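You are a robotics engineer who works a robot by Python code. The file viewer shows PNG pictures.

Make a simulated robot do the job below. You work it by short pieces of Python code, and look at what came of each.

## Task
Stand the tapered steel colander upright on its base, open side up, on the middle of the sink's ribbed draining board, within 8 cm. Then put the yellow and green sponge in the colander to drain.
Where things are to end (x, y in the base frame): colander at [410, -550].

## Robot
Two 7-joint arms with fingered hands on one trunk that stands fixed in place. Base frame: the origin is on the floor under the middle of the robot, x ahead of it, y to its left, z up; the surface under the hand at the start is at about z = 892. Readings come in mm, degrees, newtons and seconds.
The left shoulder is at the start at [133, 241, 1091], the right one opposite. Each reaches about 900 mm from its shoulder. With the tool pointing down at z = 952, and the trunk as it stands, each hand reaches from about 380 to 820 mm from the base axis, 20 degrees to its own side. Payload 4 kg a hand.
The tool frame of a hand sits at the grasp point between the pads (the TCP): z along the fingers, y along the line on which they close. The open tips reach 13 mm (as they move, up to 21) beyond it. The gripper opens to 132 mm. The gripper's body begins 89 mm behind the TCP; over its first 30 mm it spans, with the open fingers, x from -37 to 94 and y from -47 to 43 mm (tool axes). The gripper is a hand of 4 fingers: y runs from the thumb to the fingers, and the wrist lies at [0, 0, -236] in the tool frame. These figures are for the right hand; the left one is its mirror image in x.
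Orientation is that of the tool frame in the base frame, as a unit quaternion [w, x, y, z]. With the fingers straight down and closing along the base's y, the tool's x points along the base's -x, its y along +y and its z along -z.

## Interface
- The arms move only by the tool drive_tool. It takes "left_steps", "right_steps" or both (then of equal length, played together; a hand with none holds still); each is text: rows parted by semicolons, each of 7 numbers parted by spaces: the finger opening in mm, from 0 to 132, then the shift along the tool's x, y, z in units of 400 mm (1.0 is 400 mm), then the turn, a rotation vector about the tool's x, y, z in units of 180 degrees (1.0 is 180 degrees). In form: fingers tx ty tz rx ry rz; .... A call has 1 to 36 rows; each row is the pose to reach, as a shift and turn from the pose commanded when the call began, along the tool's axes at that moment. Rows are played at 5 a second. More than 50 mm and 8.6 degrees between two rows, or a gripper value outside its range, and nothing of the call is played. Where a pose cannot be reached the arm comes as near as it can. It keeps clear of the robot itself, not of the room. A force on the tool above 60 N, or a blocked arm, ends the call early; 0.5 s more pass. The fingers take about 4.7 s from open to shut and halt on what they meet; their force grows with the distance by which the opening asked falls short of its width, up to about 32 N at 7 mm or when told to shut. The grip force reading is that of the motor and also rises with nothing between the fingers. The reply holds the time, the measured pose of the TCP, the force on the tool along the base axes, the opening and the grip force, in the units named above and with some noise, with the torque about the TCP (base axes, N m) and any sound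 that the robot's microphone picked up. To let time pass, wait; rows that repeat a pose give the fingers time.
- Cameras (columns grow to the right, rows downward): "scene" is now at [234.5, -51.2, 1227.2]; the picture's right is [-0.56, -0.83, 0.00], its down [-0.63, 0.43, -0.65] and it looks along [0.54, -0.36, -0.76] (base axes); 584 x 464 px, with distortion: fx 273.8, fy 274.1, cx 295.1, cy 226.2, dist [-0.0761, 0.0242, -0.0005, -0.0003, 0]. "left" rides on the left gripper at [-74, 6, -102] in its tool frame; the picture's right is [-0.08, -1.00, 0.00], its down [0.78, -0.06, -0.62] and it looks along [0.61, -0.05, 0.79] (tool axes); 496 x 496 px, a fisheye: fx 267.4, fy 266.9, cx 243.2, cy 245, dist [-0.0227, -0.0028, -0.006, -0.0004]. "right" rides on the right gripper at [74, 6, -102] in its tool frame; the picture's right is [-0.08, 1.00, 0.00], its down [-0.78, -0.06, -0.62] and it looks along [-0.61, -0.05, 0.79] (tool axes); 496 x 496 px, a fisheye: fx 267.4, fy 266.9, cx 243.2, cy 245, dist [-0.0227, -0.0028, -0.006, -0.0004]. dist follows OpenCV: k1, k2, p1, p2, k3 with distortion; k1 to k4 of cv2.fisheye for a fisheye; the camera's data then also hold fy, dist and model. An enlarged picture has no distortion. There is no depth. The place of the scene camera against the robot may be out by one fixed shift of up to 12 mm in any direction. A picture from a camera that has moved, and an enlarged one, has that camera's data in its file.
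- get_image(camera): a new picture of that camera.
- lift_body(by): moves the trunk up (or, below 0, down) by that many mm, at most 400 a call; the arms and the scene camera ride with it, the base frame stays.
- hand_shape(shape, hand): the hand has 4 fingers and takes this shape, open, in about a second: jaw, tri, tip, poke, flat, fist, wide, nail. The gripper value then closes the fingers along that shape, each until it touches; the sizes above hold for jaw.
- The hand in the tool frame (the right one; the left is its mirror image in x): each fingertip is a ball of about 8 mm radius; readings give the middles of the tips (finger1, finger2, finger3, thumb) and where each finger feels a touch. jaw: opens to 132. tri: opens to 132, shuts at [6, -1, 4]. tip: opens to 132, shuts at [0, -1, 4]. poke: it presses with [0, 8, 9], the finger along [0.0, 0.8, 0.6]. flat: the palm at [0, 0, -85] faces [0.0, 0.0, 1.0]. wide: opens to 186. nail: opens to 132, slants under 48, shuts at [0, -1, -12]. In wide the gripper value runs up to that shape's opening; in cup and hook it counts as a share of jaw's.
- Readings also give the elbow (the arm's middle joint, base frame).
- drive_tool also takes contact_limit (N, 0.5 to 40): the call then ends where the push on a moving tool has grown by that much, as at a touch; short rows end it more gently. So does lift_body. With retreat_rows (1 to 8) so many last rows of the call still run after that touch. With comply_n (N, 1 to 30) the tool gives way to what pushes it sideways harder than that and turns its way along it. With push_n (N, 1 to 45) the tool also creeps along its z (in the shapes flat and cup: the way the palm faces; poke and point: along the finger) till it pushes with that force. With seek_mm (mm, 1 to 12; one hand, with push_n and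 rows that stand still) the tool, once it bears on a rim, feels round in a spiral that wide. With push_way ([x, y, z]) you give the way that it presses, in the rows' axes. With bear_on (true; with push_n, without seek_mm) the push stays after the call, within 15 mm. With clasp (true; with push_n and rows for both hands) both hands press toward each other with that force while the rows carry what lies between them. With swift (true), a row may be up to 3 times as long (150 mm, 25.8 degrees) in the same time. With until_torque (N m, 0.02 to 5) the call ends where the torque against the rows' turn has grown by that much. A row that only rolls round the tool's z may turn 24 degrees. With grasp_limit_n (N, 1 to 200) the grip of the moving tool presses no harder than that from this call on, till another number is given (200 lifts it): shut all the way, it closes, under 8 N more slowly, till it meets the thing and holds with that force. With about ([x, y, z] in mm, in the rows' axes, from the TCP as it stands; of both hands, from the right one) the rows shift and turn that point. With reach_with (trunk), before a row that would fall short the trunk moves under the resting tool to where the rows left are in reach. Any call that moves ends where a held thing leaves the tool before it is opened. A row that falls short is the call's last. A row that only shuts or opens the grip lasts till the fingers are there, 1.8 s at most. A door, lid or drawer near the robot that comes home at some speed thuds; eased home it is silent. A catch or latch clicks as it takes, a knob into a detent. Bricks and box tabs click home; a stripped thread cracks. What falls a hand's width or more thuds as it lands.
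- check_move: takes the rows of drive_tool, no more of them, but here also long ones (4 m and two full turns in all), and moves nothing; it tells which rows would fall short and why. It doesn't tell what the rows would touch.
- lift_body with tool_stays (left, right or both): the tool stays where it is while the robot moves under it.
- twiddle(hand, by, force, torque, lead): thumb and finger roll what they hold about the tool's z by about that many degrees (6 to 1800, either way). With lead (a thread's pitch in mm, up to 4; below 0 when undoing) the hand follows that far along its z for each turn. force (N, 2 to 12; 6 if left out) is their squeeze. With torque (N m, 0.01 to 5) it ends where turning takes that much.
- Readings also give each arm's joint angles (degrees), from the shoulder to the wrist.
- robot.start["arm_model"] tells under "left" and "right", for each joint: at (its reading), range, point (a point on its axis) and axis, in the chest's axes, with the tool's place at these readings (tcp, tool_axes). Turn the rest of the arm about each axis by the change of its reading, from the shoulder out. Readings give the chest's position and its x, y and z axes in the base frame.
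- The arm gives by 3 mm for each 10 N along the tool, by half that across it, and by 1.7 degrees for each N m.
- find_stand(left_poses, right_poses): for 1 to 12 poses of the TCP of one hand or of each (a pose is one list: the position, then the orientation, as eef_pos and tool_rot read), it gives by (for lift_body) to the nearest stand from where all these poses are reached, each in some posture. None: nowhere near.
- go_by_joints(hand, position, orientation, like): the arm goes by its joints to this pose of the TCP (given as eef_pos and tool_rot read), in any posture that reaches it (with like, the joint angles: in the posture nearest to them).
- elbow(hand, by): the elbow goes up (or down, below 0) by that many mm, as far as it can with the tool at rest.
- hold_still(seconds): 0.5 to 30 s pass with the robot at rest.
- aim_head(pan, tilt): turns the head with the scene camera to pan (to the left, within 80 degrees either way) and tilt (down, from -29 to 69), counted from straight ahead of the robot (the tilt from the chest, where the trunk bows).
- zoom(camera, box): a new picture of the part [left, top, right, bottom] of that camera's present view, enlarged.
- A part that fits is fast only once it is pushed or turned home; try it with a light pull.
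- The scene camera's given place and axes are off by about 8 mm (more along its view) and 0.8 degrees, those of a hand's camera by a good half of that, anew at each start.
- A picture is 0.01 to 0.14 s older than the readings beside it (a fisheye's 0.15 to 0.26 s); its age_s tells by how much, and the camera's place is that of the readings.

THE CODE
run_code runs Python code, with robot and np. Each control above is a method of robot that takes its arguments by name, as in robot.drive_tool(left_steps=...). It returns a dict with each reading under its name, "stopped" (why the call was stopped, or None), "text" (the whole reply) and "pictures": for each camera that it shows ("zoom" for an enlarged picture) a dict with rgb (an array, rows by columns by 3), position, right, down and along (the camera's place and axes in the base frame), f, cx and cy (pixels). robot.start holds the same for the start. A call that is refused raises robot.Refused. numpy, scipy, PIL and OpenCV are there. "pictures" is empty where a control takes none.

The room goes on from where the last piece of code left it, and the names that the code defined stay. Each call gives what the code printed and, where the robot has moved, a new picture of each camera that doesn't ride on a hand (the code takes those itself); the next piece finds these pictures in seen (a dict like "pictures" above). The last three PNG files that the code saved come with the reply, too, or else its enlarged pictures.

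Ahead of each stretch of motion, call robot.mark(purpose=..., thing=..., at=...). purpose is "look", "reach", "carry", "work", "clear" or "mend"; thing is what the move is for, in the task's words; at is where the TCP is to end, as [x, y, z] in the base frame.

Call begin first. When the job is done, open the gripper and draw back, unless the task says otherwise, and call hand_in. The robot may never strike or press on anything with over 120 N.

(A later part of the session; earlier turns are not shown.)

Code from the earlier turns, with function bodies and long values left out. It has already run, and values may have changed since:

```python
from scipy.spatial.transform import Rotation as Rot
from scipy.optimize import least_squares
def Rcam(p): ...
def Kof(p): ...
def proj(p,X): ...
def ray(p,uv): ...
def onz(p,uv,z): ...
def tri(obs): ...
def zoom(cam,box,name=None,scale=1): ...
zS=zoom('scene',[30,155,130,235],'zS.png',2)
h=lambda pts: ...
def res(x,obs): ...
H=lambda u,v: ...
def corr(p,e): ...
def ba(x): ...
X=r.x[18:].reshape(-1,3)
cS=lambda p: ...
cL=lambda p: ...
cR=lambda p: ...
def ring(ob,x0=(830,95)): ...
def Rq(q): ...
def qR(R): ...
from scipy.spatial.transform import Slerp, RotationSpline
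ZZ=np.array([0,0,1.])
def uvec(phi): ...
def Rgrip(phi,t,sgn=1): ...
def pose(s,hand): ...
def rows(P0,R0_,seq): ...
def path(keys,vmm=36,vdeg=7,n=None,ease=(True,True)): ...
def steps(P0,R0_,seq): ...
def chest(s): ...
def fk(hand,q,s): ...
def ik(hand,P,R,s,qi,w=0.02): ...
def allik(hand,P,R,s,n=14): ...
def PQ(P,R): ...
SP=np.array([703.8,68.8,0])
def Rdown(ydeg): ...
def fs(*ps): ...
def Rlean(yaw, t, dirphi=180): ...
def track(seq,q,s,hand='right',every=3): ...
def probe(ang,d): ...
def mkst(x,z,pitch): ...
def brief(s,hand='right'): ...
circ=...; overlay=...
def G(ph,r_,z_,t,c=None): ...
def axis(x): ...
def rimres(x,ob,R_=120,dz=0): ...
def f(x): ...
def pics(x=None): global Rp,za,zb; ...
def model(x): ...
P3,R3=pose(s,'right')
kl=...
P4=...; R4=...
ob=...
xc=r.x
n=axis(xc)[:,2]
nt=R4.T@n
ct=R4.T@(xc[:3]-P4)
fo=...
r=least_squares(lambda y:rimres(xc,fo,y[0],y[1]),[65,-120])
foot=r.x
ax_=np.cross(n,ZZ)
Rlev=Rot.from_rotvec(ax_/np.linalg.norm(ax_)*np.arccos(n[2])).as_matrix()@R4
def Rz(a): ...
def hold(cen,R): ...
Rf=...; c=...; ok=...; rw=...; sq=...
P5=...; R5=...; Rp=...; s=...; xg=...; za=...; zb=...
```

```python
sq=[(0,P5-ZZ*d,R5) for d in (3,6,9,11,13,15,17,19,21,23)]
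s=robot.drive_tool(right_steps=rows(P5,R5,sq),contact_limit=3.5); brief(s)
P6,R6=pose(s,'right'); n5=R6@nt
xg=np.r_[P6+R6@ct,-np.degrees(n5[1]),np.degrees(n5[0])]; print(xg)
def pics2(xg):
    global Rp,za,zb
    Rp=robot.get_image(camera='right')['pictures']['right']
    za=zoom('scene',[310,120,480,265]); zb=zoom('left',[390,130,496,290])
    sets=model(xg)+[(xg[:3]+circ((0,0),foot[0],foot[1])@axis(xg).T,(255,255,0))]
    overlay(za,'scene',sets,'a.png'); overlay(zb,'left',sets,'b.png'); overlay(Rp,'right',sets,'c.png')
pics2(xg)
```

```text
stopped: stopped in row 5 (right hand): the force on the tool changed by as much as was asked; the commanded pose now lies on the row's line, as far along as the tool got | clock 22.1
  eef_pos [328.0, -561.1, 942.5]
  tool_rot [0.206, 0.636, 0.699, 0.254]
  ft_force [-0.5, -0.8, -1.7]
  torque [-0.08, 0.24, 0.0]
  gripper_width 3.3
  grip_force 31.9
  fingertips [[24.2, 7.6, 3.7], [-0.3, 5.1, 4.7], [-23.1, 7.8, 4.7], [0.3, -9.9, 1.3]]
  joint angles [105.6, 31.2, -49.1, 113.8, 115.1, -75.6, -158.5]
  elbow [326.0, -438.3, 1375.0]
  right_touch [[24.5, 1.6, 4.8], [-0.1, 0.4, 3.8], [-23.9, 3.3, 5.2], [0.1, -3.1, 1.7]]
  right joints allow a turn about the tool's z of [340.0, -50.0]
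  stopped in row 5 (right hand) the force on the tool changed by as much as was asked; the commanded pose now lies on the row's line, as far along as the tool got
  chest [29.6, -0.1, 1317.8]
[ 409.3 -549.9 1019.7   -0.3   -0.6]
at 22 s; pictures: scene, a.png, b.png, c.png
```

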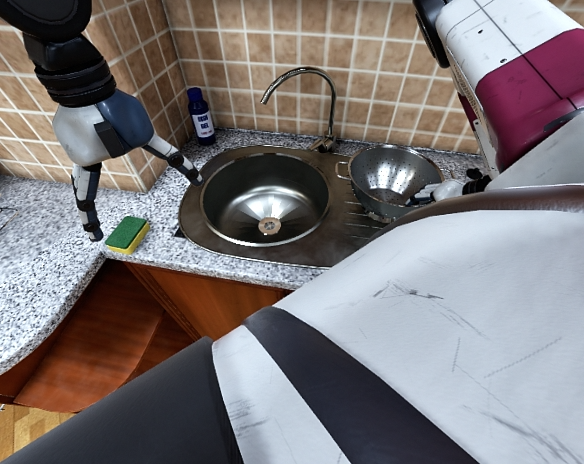

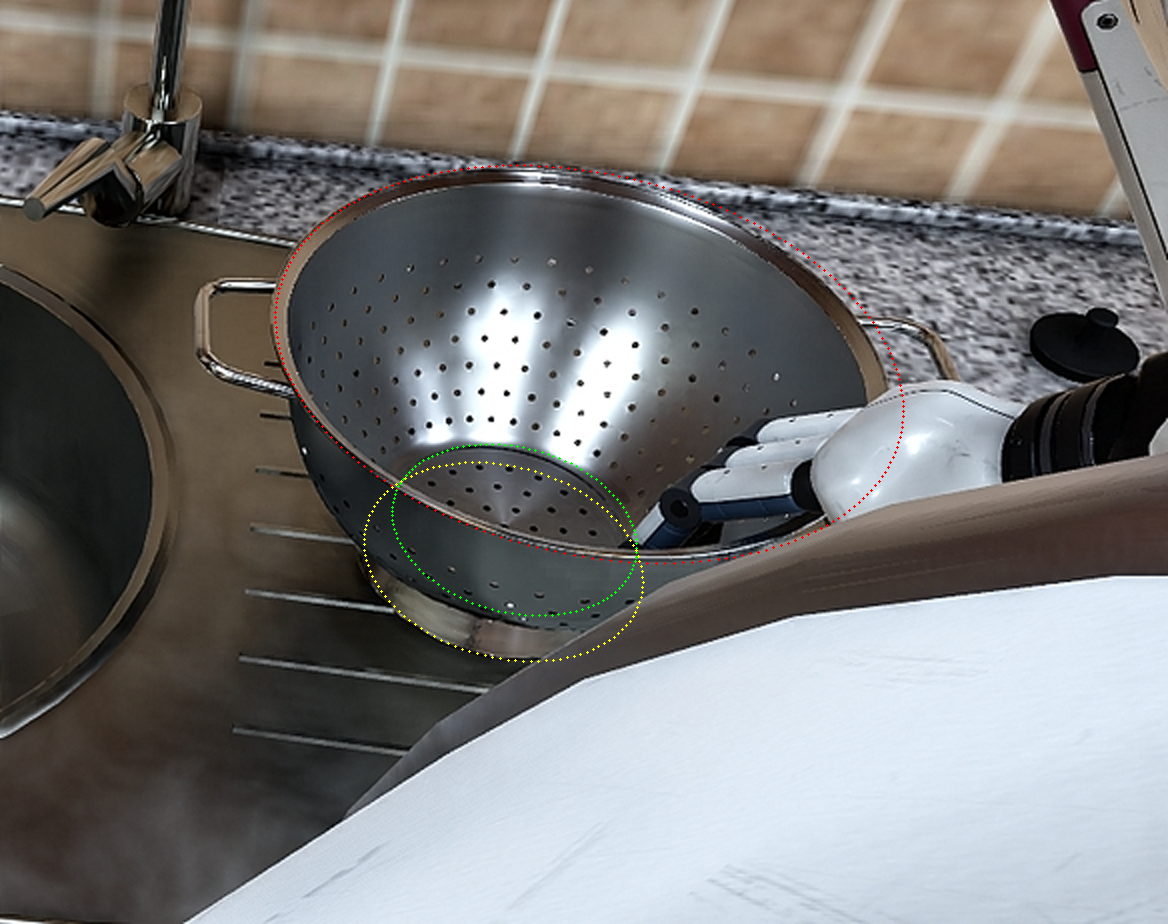

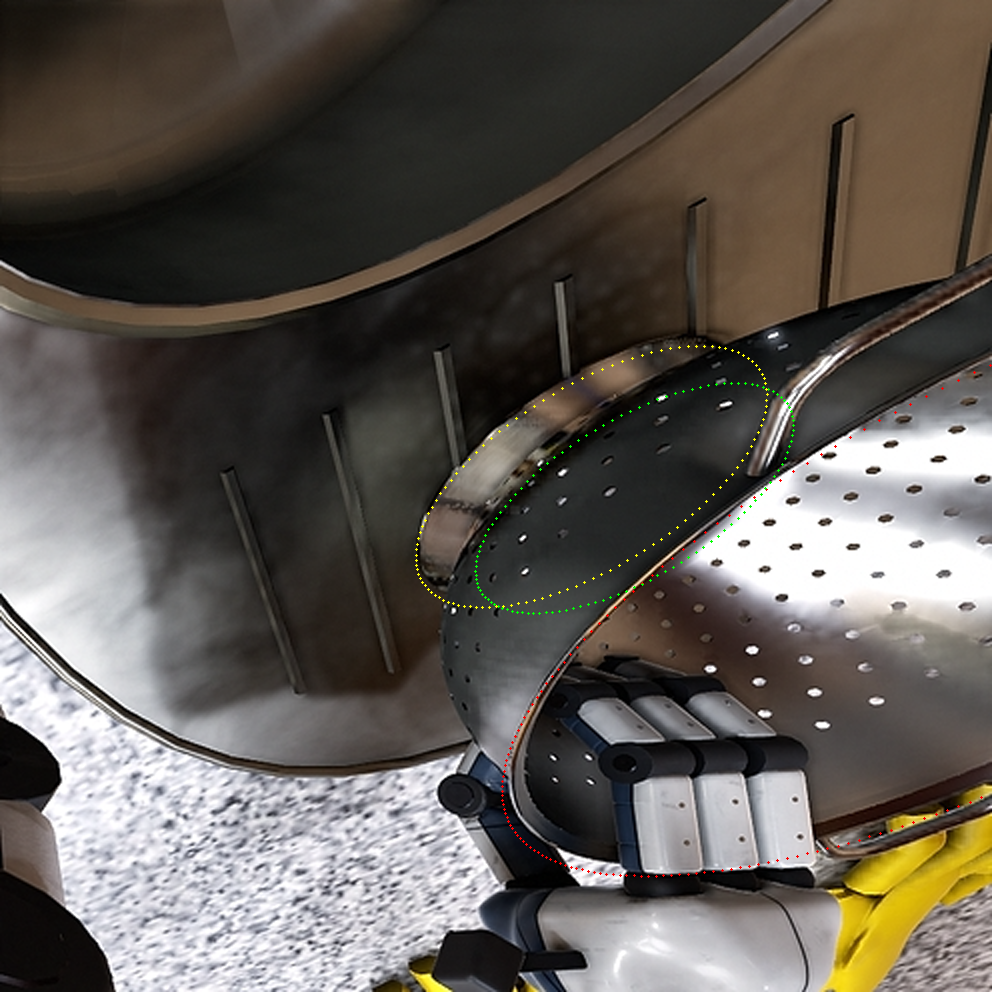

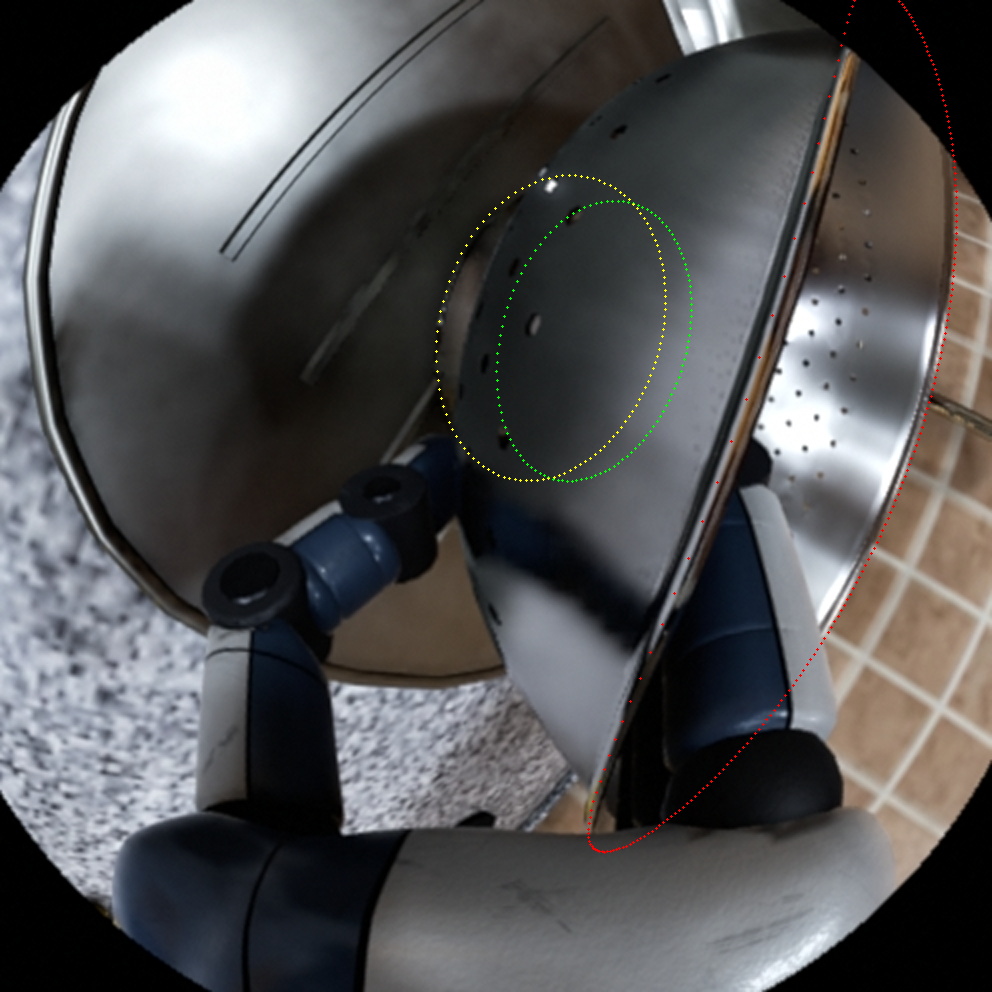

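```python
robot.mark(purpose='clear',thing='colander',at=[292,-563,1070])
sq=[(0,P6-ZZ*1.5,R6),(50,P6-ZZ*1.5,R6)]
s=robot.drive_tool(right_steps=rows(P6,R6,sq)); brief(s)
pics2(np.array([410,-548,1016.,0,0]))
```

```text
stopped: None | clock 23.8
  eef_pos [328.5, -559.8, 941.4]
  tool_rot [0.201, 0.638, 0.699, 0.255]
  ft_force [0.3, -0.5, 0.3]
  torque [0.01, 0.01, 0.01]
  gripper_width 49.4
  grip_force 0.0
  fingertips [[23.7, 32.4, 5.1], [0.1, 33.1, 4.9], [-22.3, 33.9, 5.3], [-0.3, -33.6, 3.5]]
  joint angles [105.4, 31.1, -49.1, 113.5, 114.7, -75.3, -157.9]
  elbow [330.3, -439.8, 1375.4]
  right joints allow a turn about the tool's z of [340.0, -50.0]
  chest [29.6, 0.0, 1317.9]
at 24 s; pictures: scene, a.png, b.png, c.png
```

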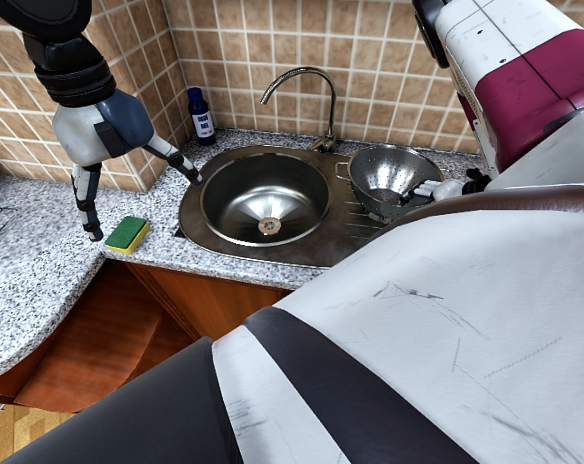

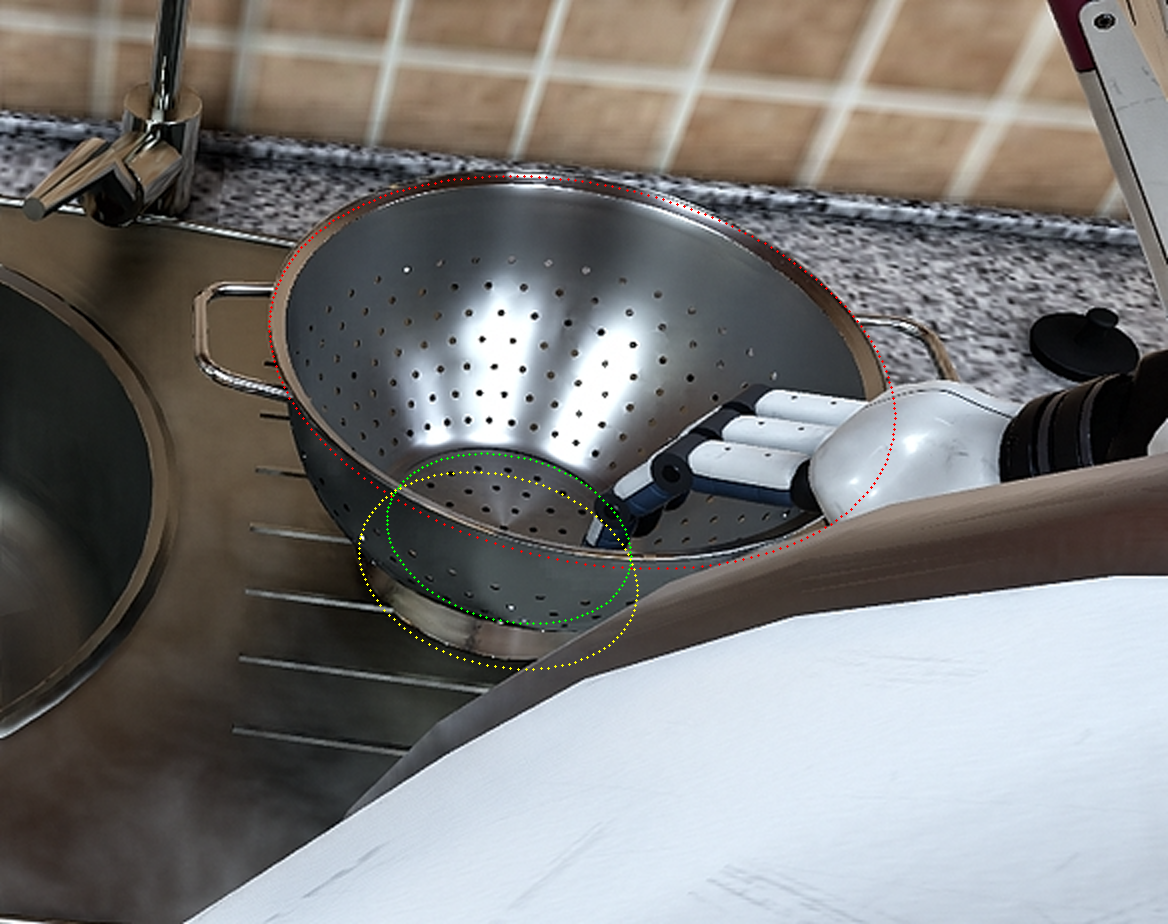

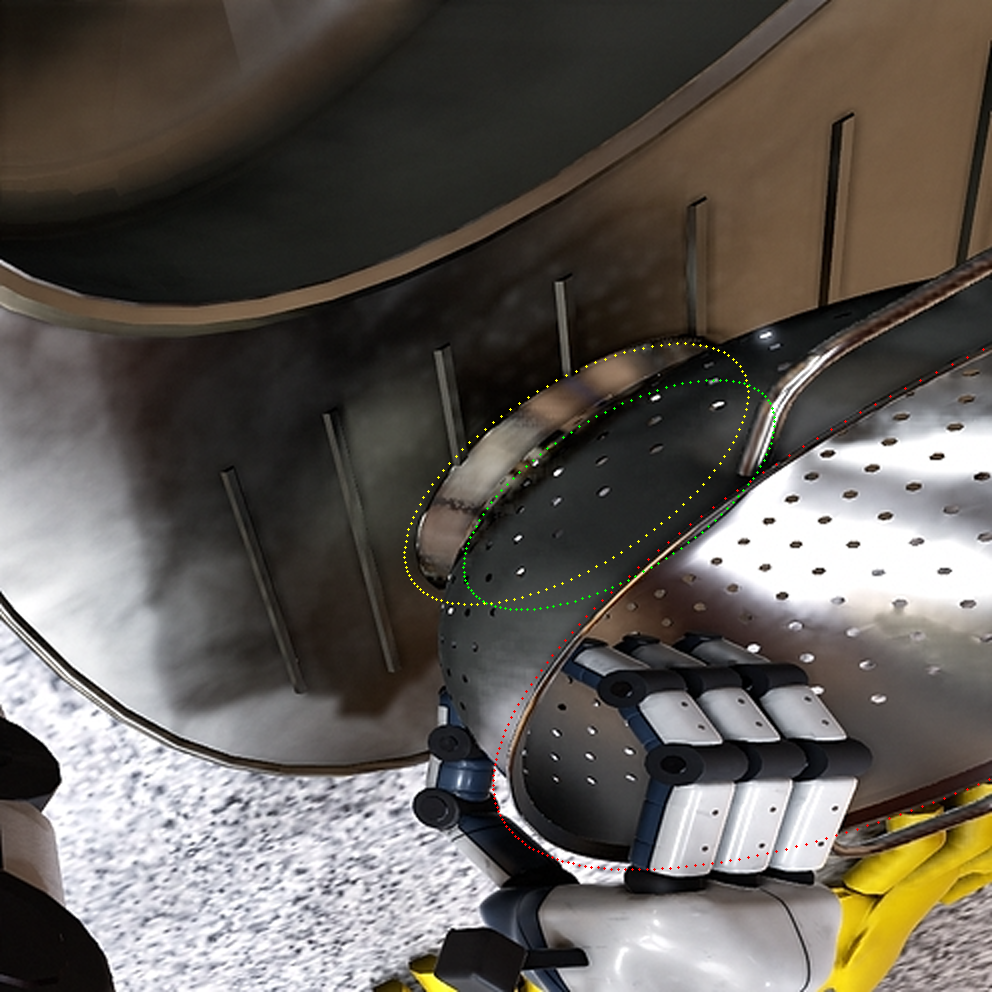

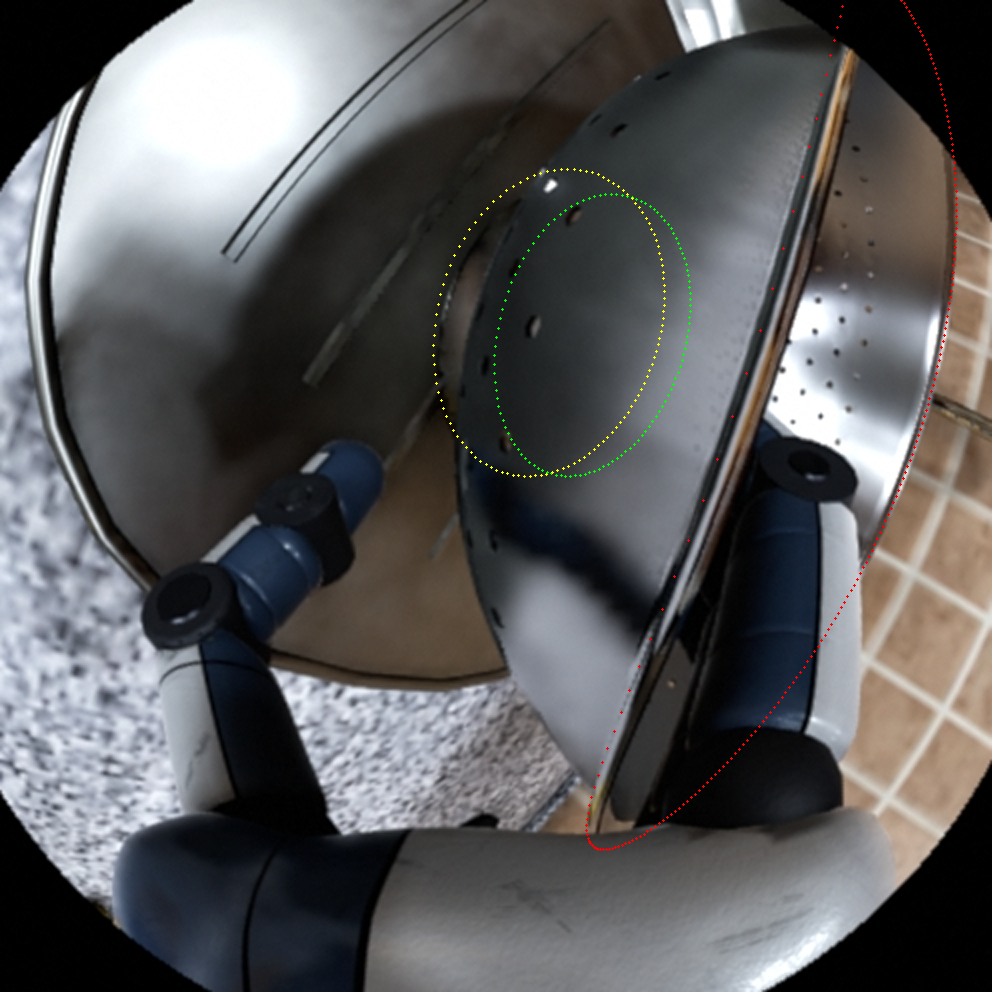

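```python
P7,R7=pose(s,'right'); PL,RL=pose(s,'left')
CT=np.array([411,-548.]); ZR=1017
kw=[(50,P7,R7),(60,*G(189,96,ZR-52,32,CT)),(70,*G(189,108,ZR-22,26,CT)),(80,*G(189,117,ZR+10,21,CT)),(86,*G(188,118,ZR+48,17,CT))]
sqw=path(kw,vmm=19,vdeg=4,ease=(True,False))
Pw=np.array([640,0,1010.])
kt=[kw[-1],(95,np.array([315,-510,1085.]),Rgrip(192,11,1)),(100,np.array([420,-340,1075.]),Rgrip(202,5,1)),(100,Pw,Rgrip(224,8,1))]
sqt=path(kt,vmm=40,vdeg=6,ease=(False,True))
sq=sqw+sqt; print(len(sqw),steps(P7,R7,sq))
PL2=np.array([420,215,PL[2]])
sl=path([(132,PL,RL),(132,PL2,RL)],n=14); sl=[(132,PL,RL)]*4+sl; sl+= [sl[-1]]*(len(sq)-len(sl))
rw=rows(P7,R7,sq); lw=rows(PL,RL,sl)
print(robot.check_move(right_steps=rw,left_steps=lw)['text'])
track(sq,np.array(s['right_joint angles']),s); track(sl,np.array(s['left_joint angles']),s,'left',6)
print([ (j4,round(np.linalg.norm(np.subtract(*fk('right',[90,0,0,j4,0,0,0],s)[2][[5,1]])))) for j4 in (2,10,20,30,40,50)])
```

```text
9 (27, np.float64(40.6), np.float64(4.6))
every row is in reach
left fingertips at the last pose, as now bent (base frame): [[443.0, 289.0, 1175.0], [420.0, 289.0, 1175.0], [397.0, 289.0, 1175.0], [420.0, 139.0, 1176.0]]
right fingertips at the last pose, as now bent (base frame): [[647.0, 39.0, 1010.0], [663.0, 23.0, 1011.0], [680.0, 7.0, 1011.0], [616.0, -24.0, 1003.0]]
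0 [ 326.4 -560.4  944.9] [ 105.7   30.2  -49.9  113.8  114.2  -74.9 -157.6] 0.0 elb [ 329.1 -434.1 1376. ] wr [ 186.5 -583.5 1133.9]
3 [ 309.2 -564.2  981.5] [ 109.    22.7  -58.4  117.9  108.   -72.5 -153.6] 0.0 elb [ 344.6 -397.6 1402.7] wr [ 197.5 -581.9 1189. ]
6 [ 295.2 -566.3 1030.9] [ 112.3   14.8  -67.4  120.5   98.2  -71.4 -144.4] 0.0 elb [ 354.4 -356.3 1430. ] wr [ 213.1 -579.2 1252.1]
9 [ 306.7 -529.4 1081.2] [ 114.6    1.   -72.9  124.7   88.6  -71.2 -133.7] 0.0 elb [ 364.9 -276.3 1452.3] wr [ 253.8 -539.1 1311.4]
12 [ 362.  -427.5 1082. ] [ 114.3  -20.7  -66.8  128.6   87.6  -69.3 -120.9] 0.0 elb [ 356.3 -146.  1442.8] wr [ 330.  -436.7 1316. ]
15 [ 427.7 -327.8 1073.9] [133.2 -23.  -36.6 122.6  72.2 -46.2 -97.7] 0.0 elb [ 301.8 -123.9 1521.2] wr [ 408.4 -336.1 1309.3]
18 [ 490.6 -228.8 1061.3] [136.3 -23.  -18.7 111.9  59.6 -37.9 -77.7] 0.0 elb [ 291.6 -116.1 1528.8] wr [ 469.4 -241.2 1296.4]
21 [ 554.  -130.5 1042.8] [130.9 -23.   -7.5  94.6  41.9 -36.2 -56.1] 0.0 elb [ 309.5 -110.8 1502.6] wr [ 531.4 -147.3 1277.5]
24 [ 617.9  -33.2 1019.2] [118.2 -23.   -0.7  68.6  21.2 -42.3 -36. ] 0.0 elb [ 342.5 -107.5 1440.4] wr [ 594.5  -54.4 1253.4]
26 [ 640.    0. 1010.] [111.4 -23.    1.1  55.8  13.8 -47.3 -30.4] 0.0 elb [ 354.7 -106.6 1404.6] wr [ 616.3  -22.8 1244.1]
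0 [ 459.4  -23.9 1180.7] [120.3   9.3  69.7  93.2 120.   75.5 -15.4] 0.0 elb [ 351.5  268.4 1481.8] wr [ 459.4  -23.9 1417.1]
6 [ 452.8   16.3 1180.7] [121.7  15.7  68.6  99.8 118.9  74.8 -15.7] 0.0 elb [ 343.3  307.1 1485.7] wr [ 452.7   16.3 1417.1]
12 [ 433.2  135.2 1180.7] [125.8  35.1  64.4 114.2 115.4  76.1 -20.6] 0.0 elb [ 298.   416.2 1480.4] wr [ 433.1  135.1 1417.1]
18 [ 420.   215.  1180.7] [128.9  48.6  61.1 119.8 112.5  79.9 -27.3] 0.0 elb [ 251.2  481.1 1461.3] wr [ 420.   215.  1417.1]
24 [ 420.   215.  1180.7] [128.9  48.6  61.1 119.8 112.5  79.9 -27.3] 0.0 elb [ 251.2  481.1 1461.3] wr [ 420.   215.  1417.1]
26 [ 420.   215.  1180.7] [128.9  48.6  61.1 119.8 112.5  79.9 -27.3] 0.0 elb [ 251.2  481.1 1461.3] wr [ 420.   215.  1417.1]
[(2, 661), (10, 663), (20, 660), (30, 653), (40, 641), (50, 624)]
at 24 s; pictures: scene
```

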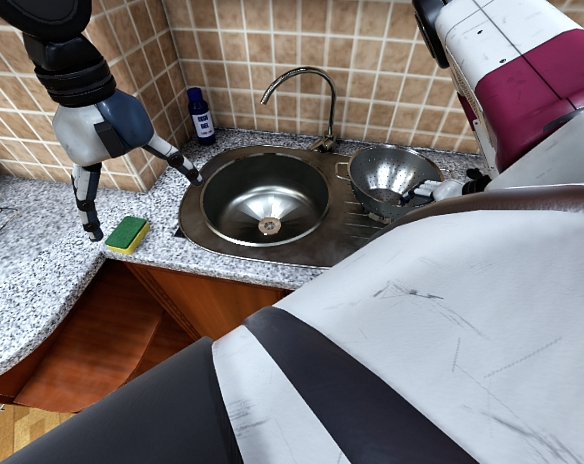

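```python
sqw=path(kw,vmm=20,vdeg=4)
robot.mark(purpose='clear',thing='colander',at=[float(v) for v in kw[-1][1]])
s=robot.drive_tool(right_steps=rows(P7,R7,sqw)); brief(s)
if s['stopped'] is None and np.linalg.norm(s['right_ft_force'])<2.5:
    P8,R8=pose(s,'right'); PL,RL=pose(s,'left')
    Rc1=robot.get_image(camera='right')['pictures']['right']
    sqt=path([(86,P8,R8)]+kt[1:],vmm=40,vdeg=6)
    sl=path([(132,PL,RL),(132,PL2,RL)],n=12); sl+=[sl[-1]]*(len(sqt)-len(sl))
    rw=rows(P8,R8,sqt); lw=rows(PL,RL,sl)
    c=robot.check_move(right_steps=rw,left_steps=lw); print(c['text'])
    if c['text'].startswith('every'):
        robot.mark(purpose='reach',thing='sponge',at=[704,69,912])
        s=robot.drive_tool(right_steps=rw,left_steps=lw); brief(s); brief(s,'left')
        Rs1=robot.get_image(camera='right')['pictures']['right']
        overlay(Rs1,'right',[(X[20:24],(255,0,0))],'c.png')
    overlay(Rc1,'right',model(np.r_[CT,ZR,0,0]),'b.png')
```

```text
stopped: None | clock 26.1
  eef_pos [294.0, -563.3, 1065.4]
  tool_rot [0.098, 0.649, 0.746, 0.112]
  ft_force [-0.4, 1.1, -0.3]
  torque [0.01, 0.0, -0.01]
  gripper_width 85.2
  grip_force 0.1
  fingertips [[23.4, 50.8, 4.9], [0.8, 50.8, 6.0], [-23.1, 50.2, 7.2], [0.0, -51.6, 3.2]]
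  joint angles [114.7, 10.3, -72.2, 121.3, 91.8, -71.5, -138.1]
  elbow [356.6, -331.0, 1446.4]
  right joints allow a turn about the tool's z of [310.0, -30.0]
  chest [29.7, 0.0, 1318.3]
every row is in reach
left fingertips at the last pose, as now bent (base frame): [[443.0, 289.0, 1175.0], [420.0, 289.0, 1175.0], [397.0, 289.0, 1175.0], [420.0, 139.0, 1176.0]]
right fingertips at the last pose, as now bent (base frame): [[660.0, 51.0, 1012.0], [676.0, 34.0, 1011.0], [691.0, 17.0, 1011.0], [602.0, -37.0, 999.0]]
stopped: None | clock 31.2
  eef_pos [637.4, -1.7, 1011.7]
  tool_rot [0.028, 0.391, 0.918, 0.064]
  ft_force [-0.4, 0.5, -1.6]
  torque [-0.04, 0.02, 0.02]
  gripper_width 100.1
  grip_force 0.0
  fingertips [[23.2, 57.9, 6.2], [-0.3, 57.2, 5.8], [-22.4, 57.8, 5.6], [-0.2, -58.7, 4.3]]
  joint angles [111.0, -15.7, 15.2, 57.0, -7.5, -46.4, -19.6]
  elbow [366.4, -140.3, 1406.4]
  left joints allow a turn about the tool's z of [150.0, -240.0]
  right joints allow a turn about the tool's z of [0.0, -170.0]
  chest [29.4, -0.2, 1317.5]
stopped: None | clock 31.2
  eef_pos [419.0, 215.9, 1181.4]
  tool_rot [0.0, 0.0, 1.0, 0.0]
  ft_force [0.4, -0.6, 0.8]
  torque [-0.01, 0.0, -0.01]
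  gripper_width 131.8
  grip_force 0.1
  fingertips [[-24.0, 74.5, 5.0], [-0.1, 74.1, 5.1], [23.3, 74.0, 4.8], [-0.8, -75.3, 4.1]]
  joint angles [129.0, 48.7, 61.2, 120.0, 112.6, 80.0, -27.2]
  elbow [252.4, 482.4, 1459.2]
  left joints allow a turn about the tool's z of [150.0, -240.0]
  right joints allow a turn about the tool's z of [0.0, -170.0]
  chest [29.4, -0.2, 1317.5]
at 31 s; pictures: scene, c.png, b.png
```

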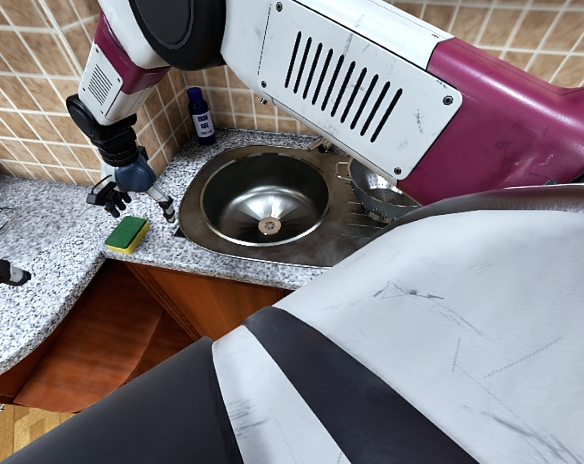

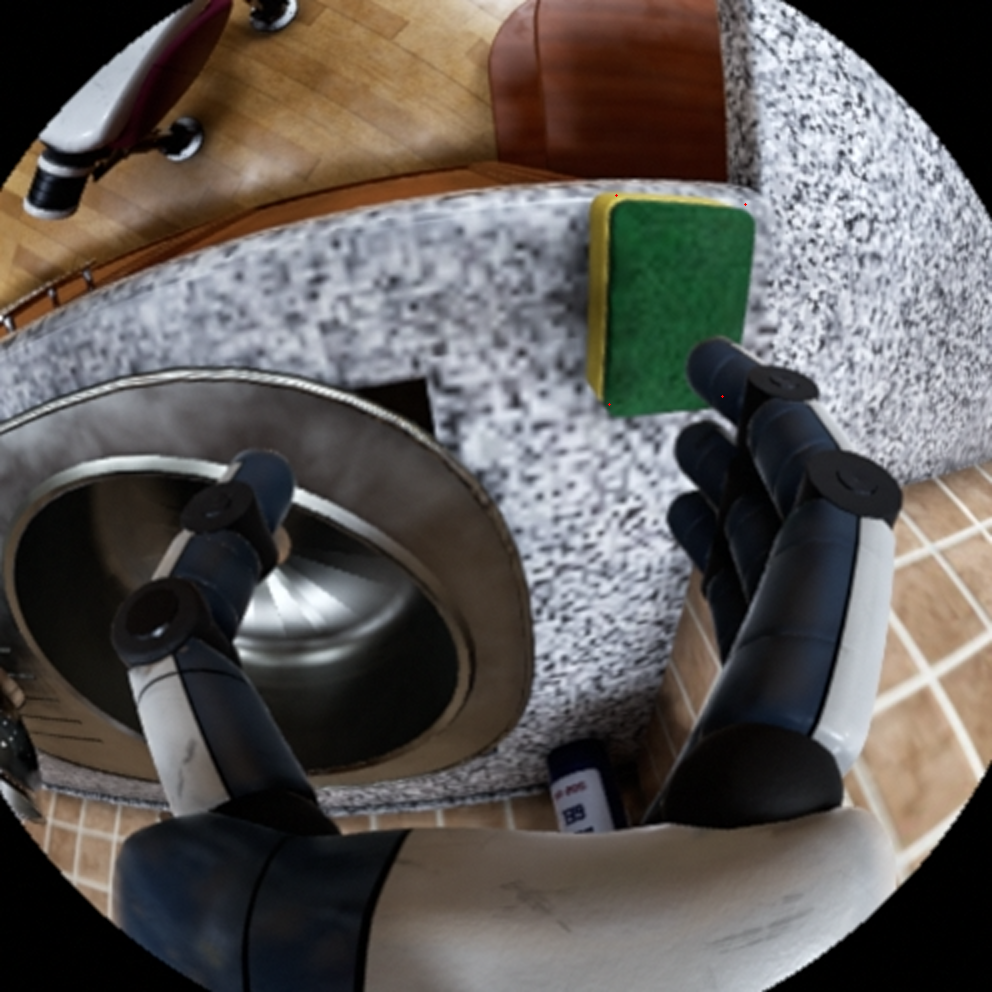

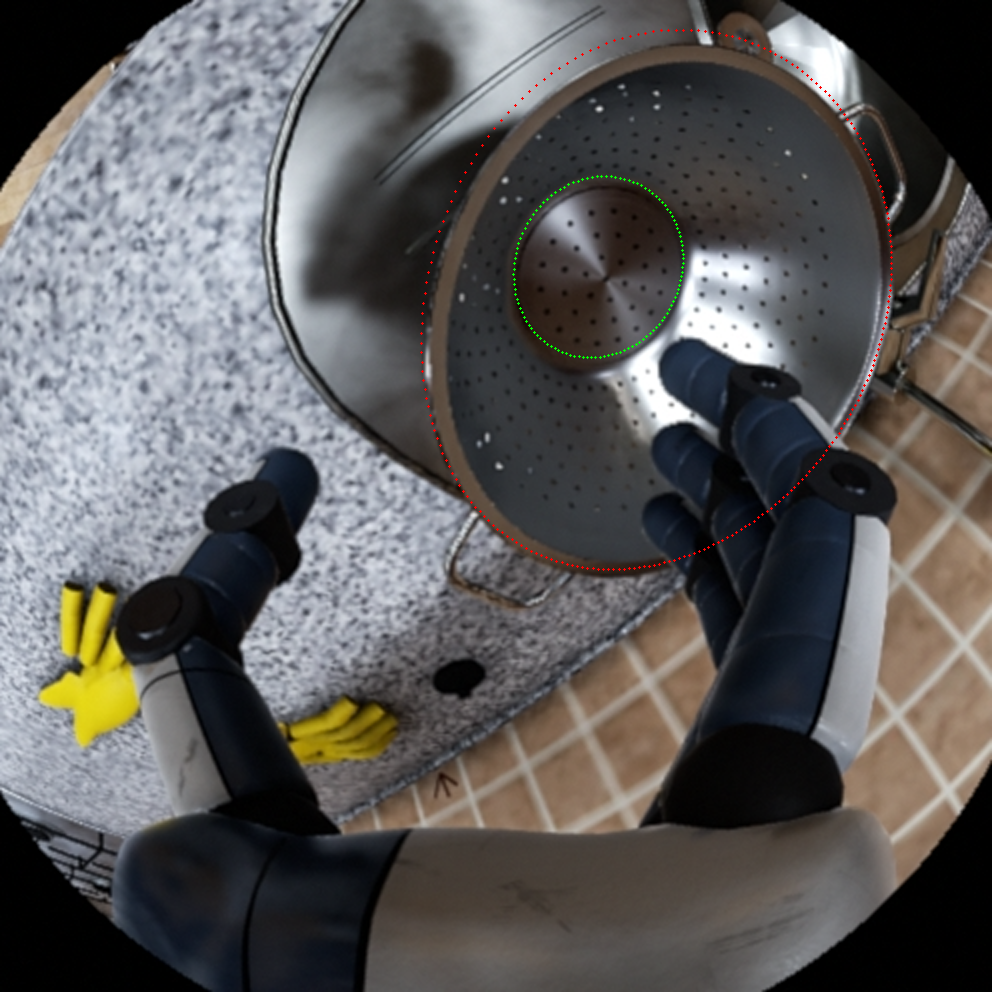

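```python
zsp=zoom('right',[280,80,400,225],'zsp.png',2)
P9,R9=pose(s,'right')
print(robot.check_move(right_steps=rows(P9,R9,[(100,SP+ZZ*960,Rgrip(224,7,1)),(100,SP+ZZ*912,Rgrip(224,7,1))]))['text'])
s=robot.lift_body(by=-220,tool_stays='right'); brief(s); brief(s,'left')
Rs2=robot.get_image(camera='right')['pictures']['right']
overlay(Rs2,'right',[(X[20:24],(255,0,0))],'c.png')
```

```text
right hand would fall short: row 1, 2 (row 1: the arm would meet the robot's body; short by 55.0 mm and 0.0 degrees; the last pose is in reach with the trunk moved by -300.0 mm; with reach_with the robot looks for a place from which the rows are in reach)
right fingertips at the last pose, as now bent (base frame): [[731.0, 127.0, 911.0], [746.0, 109.0, 911.0], [763.0, 94.0, 911.0], [663.0, 29.0, 899.0]]
stopped: None | clock 35.3
  eef_pos [637.8, -1.6, 1011.9]
  tool_rot [0.028, 0.391, 0.918, 0.065]
  ft_force [-0.5, -0.3, -0.2]
  torque [-0.01, 0.02, 0.01]
  gripper_width 100.1
  grip_force 0.1
  fingertips [[23.2, 57.9, 6.2], [-0.3, 57.2, 5.8], [-22.4, 57.8, 5.6], [-0.2, -58.7, 4.3]]
  joint angles [163.1, -10.3, 24.9, 78.3, -4.7, -57.7, -15.9]
  elbow [350.5, -168.5, 1347.1]
  chest [112.8, -0.1, 1097.4]
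stopped: None | clock 35.3
  eef_pos [419.3, 215.7, 960.6]
  tool_rot [-0.001, -0.001, 1.0, 0.003]
  ft_force [0.9, 0.5, -0.2]
  torque [0.01, 0.01, -0.01]
  gripper_width 131.8
  grip_force 0.1
  fingertips [[-24.0, 74.5, 5.0], [-0.1, 74.1, 5.1], [23.3, 74.0, 4.8], [-0.8, -75.3, 4.1]]
  joint angles [156.6, 53.5, 58.5, 135.4, 115.6, 78.6, -18.4]
  elbow [294.6, 502.9, 1247.4]
  chest [112.8, -0.1, 1097.4]
at 35 s; pictures: scene, zsp.png, c.png
```

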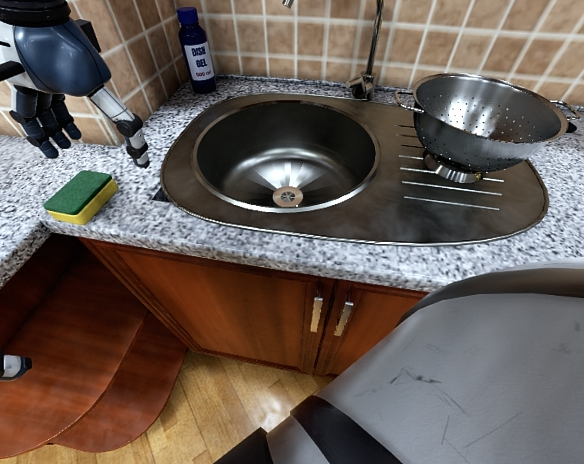

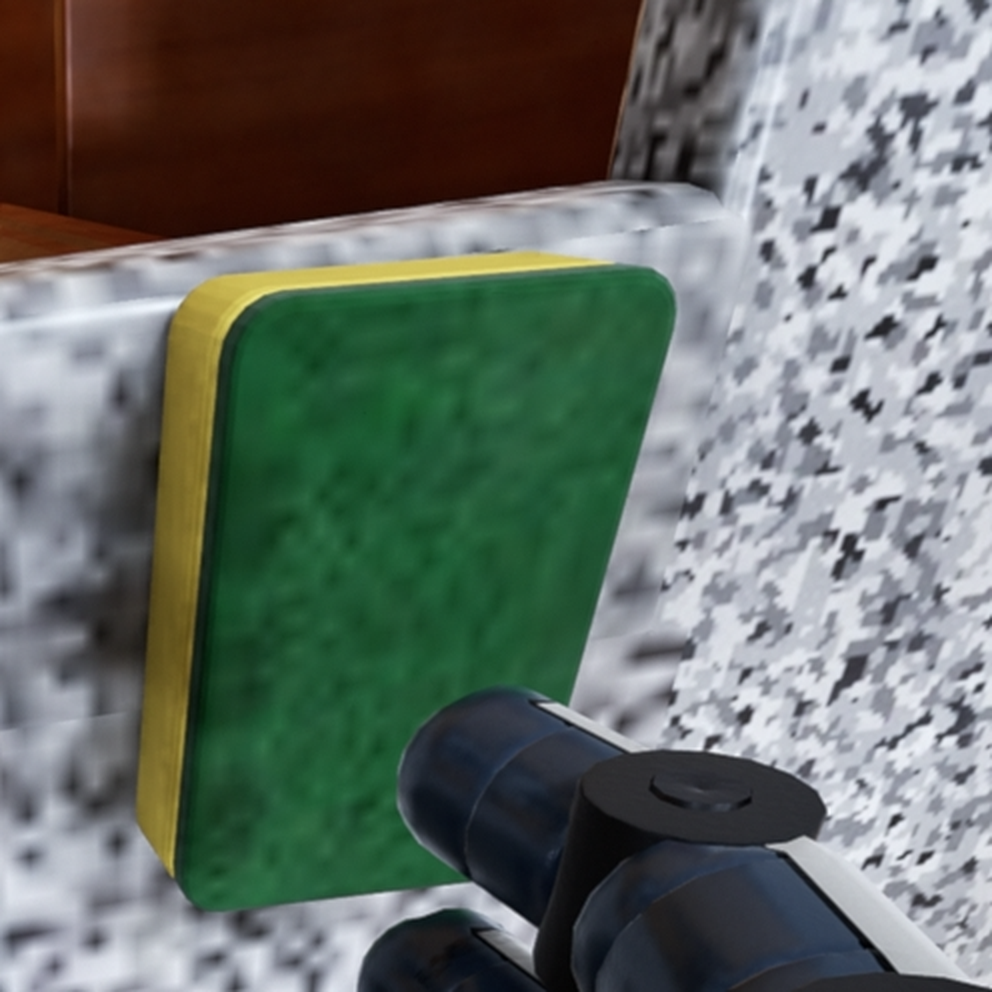

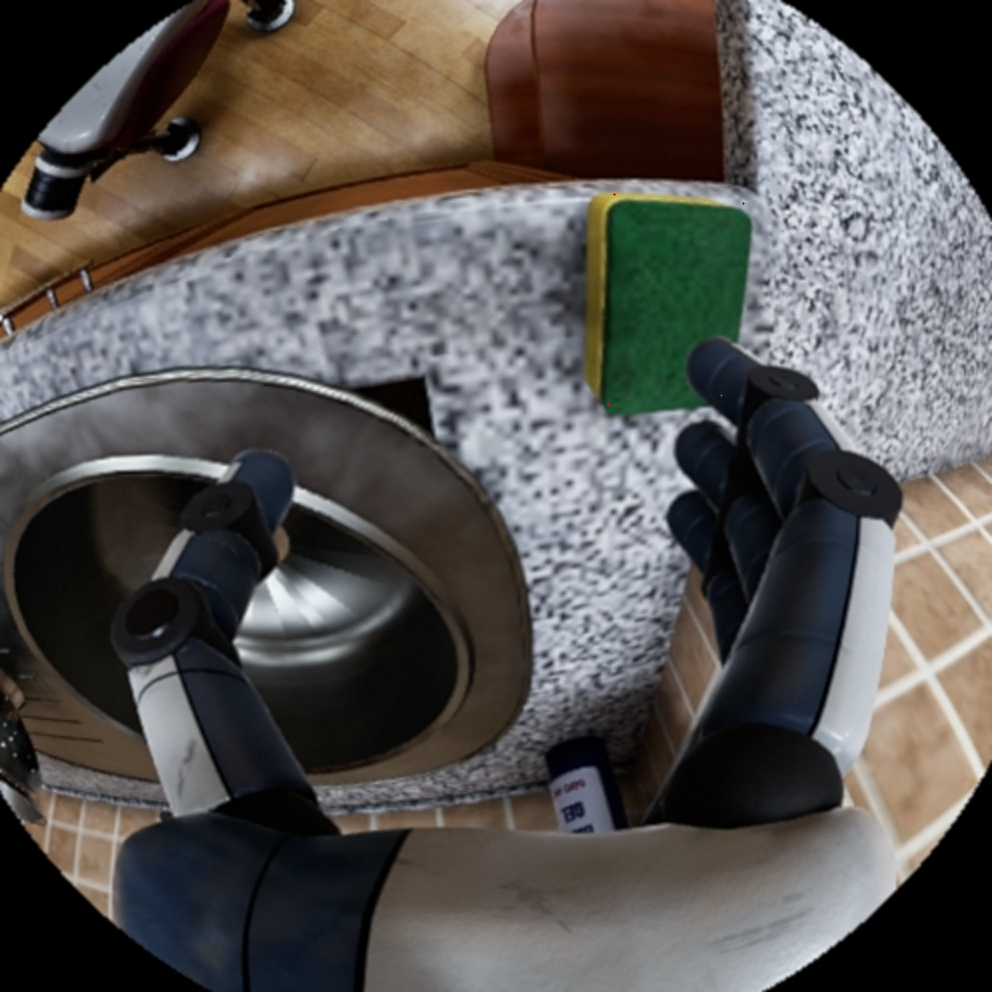

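```python
e1=uvec(43.5); e2=uvec(133.5)
for zz in (922,924.5):
    for nm,pts in (('near',[(220,360),(178,860)]),('far',[(672,330),(573,700)]),('front',[(290,293),(610,266)]),('back',[(230,910),(460,884)])):
        P=onz(cR(zsp),h(pts),zz)-SP; print(zz,nm,P@e1,P@e2)
for zz in (888,890,892,894): print('bottom near edge',zz,(onz(cR(zsp),h([(168,340),(138,800)]),zz)-SP)@e1)
for a,b in (((930,245),(200,895)),((157,580),(668,285)),((505,648),(245,312))): print(tri([(cS(zS),h([a])),(cR(zsp),h([b]))]))
zc=zoom('scene',[385,50,584,210]); overlay(zc,'scene',model(np.r_[CT,ZR,0,0]),'a.png')
P9,R9=pose(s,'right'); q9=np.array(s['right_joint angles'])
for t in (4,6,8):
  for ph2 in (224,200,180):
    ks=[(100,SP+ZZ*962,Rgrip(223.5,t,1)),(100,SP+ZZ*913,Rgrip(223.5,t,1)),(60,SP+np.array([-15,-15,970]),Rgrip(223.5,t,1)),(60,np.array([560,-220,1055.]),Rgrip((223.5+ph2)/2,t,1)),(60,np.array([440,-490,1070.]),Rgrip(ph2,t,1)),(60,np.r_[CT,1030],Rgrip(ph2,t,1)),(60,np.r_[CT,935],Rgrip(ph2,t,1))]
    print(t,ph2,robot.check_move(right_steps=rows(P9,R9,ks))['text'].split('\n')[0])
```

```text
922 near [-30.2 -30.7] [ 36.  -41.6]
922 far [37.2 37.2] [ 33.9 -20.8]
922 front [-21.   25.2] [43.2 42.6]
922 back [-20.   24.3] [-53.3 -54.3]
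924.5 near [-31.1 -31.6] [ 36.4 -40.2]
924.5 far [35.4 35.4] [ 34.3 -19.7]
924.5 front [-22.1  23.5] [43.5 42.9]
924.5 back [-21.1  22.6] [-51.7 -52.8]
bottom near edge 888 [-26.6 -27.5]
bottom near edge 890 [-27.3 -28.1]
bottom near edge 892 [-28.  -28.8]
bottom near edge 894 [-28.6 -29.4]
(array([718.7,  16.1, 921.2]), [1.2, 1.2])
(array([703.8, 123.8, 918.5]), [1.0, 1.0])
(array([655.3,  81.7, 921.9]), [1.5, 1.5])
4 224 right hand would fall short: row 5, 6, 7 (row 5: joint 1, 6 at its end (1 is at the shoulder); short by 20.0 mm and 0.0 degrees; another posture of the arm reaches the last pose; with reach_with the robot looks for a place from which the rows are in reach)
4 200 right hand would fall short: row 5, 6, 7 (row 5: joint 1, 6 at its end (1 is at the shoulder); short by 19.0 mm and 1.0 degrees; another posture of the arm reaches the last pose; with reach_with the robot looks for a place from which the rows are in reach)
4 180 right hand would fall short: row 5, 6, 7 (row 5: joint 1, 6 at its end (1 is at the shoulder); short by 20.0 mm and 1.0 degrees; another posture of the arm reaches the last pose; with reach_with the robot looks for a place from which the rows are in reach)
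6 224 right hand would fall short: row 5, 6, 7 (row 5: joint 1, 6 at its end (1 is at the shoulder); short by 14.0 mm and 0.0 degrees; another posture of the arm reaches the last pose; with reach_with the robot looks for a place from which the rows are in reach)
6 200 right hand would fall short: row 5, 6, 7 (row 5: joint 1, 6 at its end (1 is at the shoulder); short by 13.0 mm and 0.0 degrees; another posture of the arm reaches the last pose; with reach_with the robot looks for a place from which the rows are in reach)
6 180 right hand would fall short: row 5, 6, 7 (row 5: joint 1, 6 at its end (1 is at the shoulder); short by 14.0 mm and 1.0 degrees; another posture of the arm reaches the last pose; with reach_with the robot looks for a place from which the rows are in reach)
8 224 right hand would fall short: row 5, 6 (row 5: joint 1, 6 at its end (1 is at the shoulder); short by 9.0 mm and 0.0 degrees; another posture of the arm reaches the last pose; with reach_with the robot looks for a place from which the rows are in reach)
8 200 right hand would fall short: row 5, 6 (row 5: joint 1, 6 at its end (1 is at the shoulder); short by 7.0 mm and 0.0 degrees; another posture of the arm reaches the last pose; with reach_with the robot looks for a place from which the rows are in reach)
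8 180 right hand would fall short: row 5, 6 (row 5: joint 1, 6 at its end (1 is at the shoulder); short by 10.0 mm and 1.0 degrees; another posture of the arm reaches the last pose; with reach_with the robot looks for a place from which the rows are in reach)
at 35 s; pictures: scene, a.png
```

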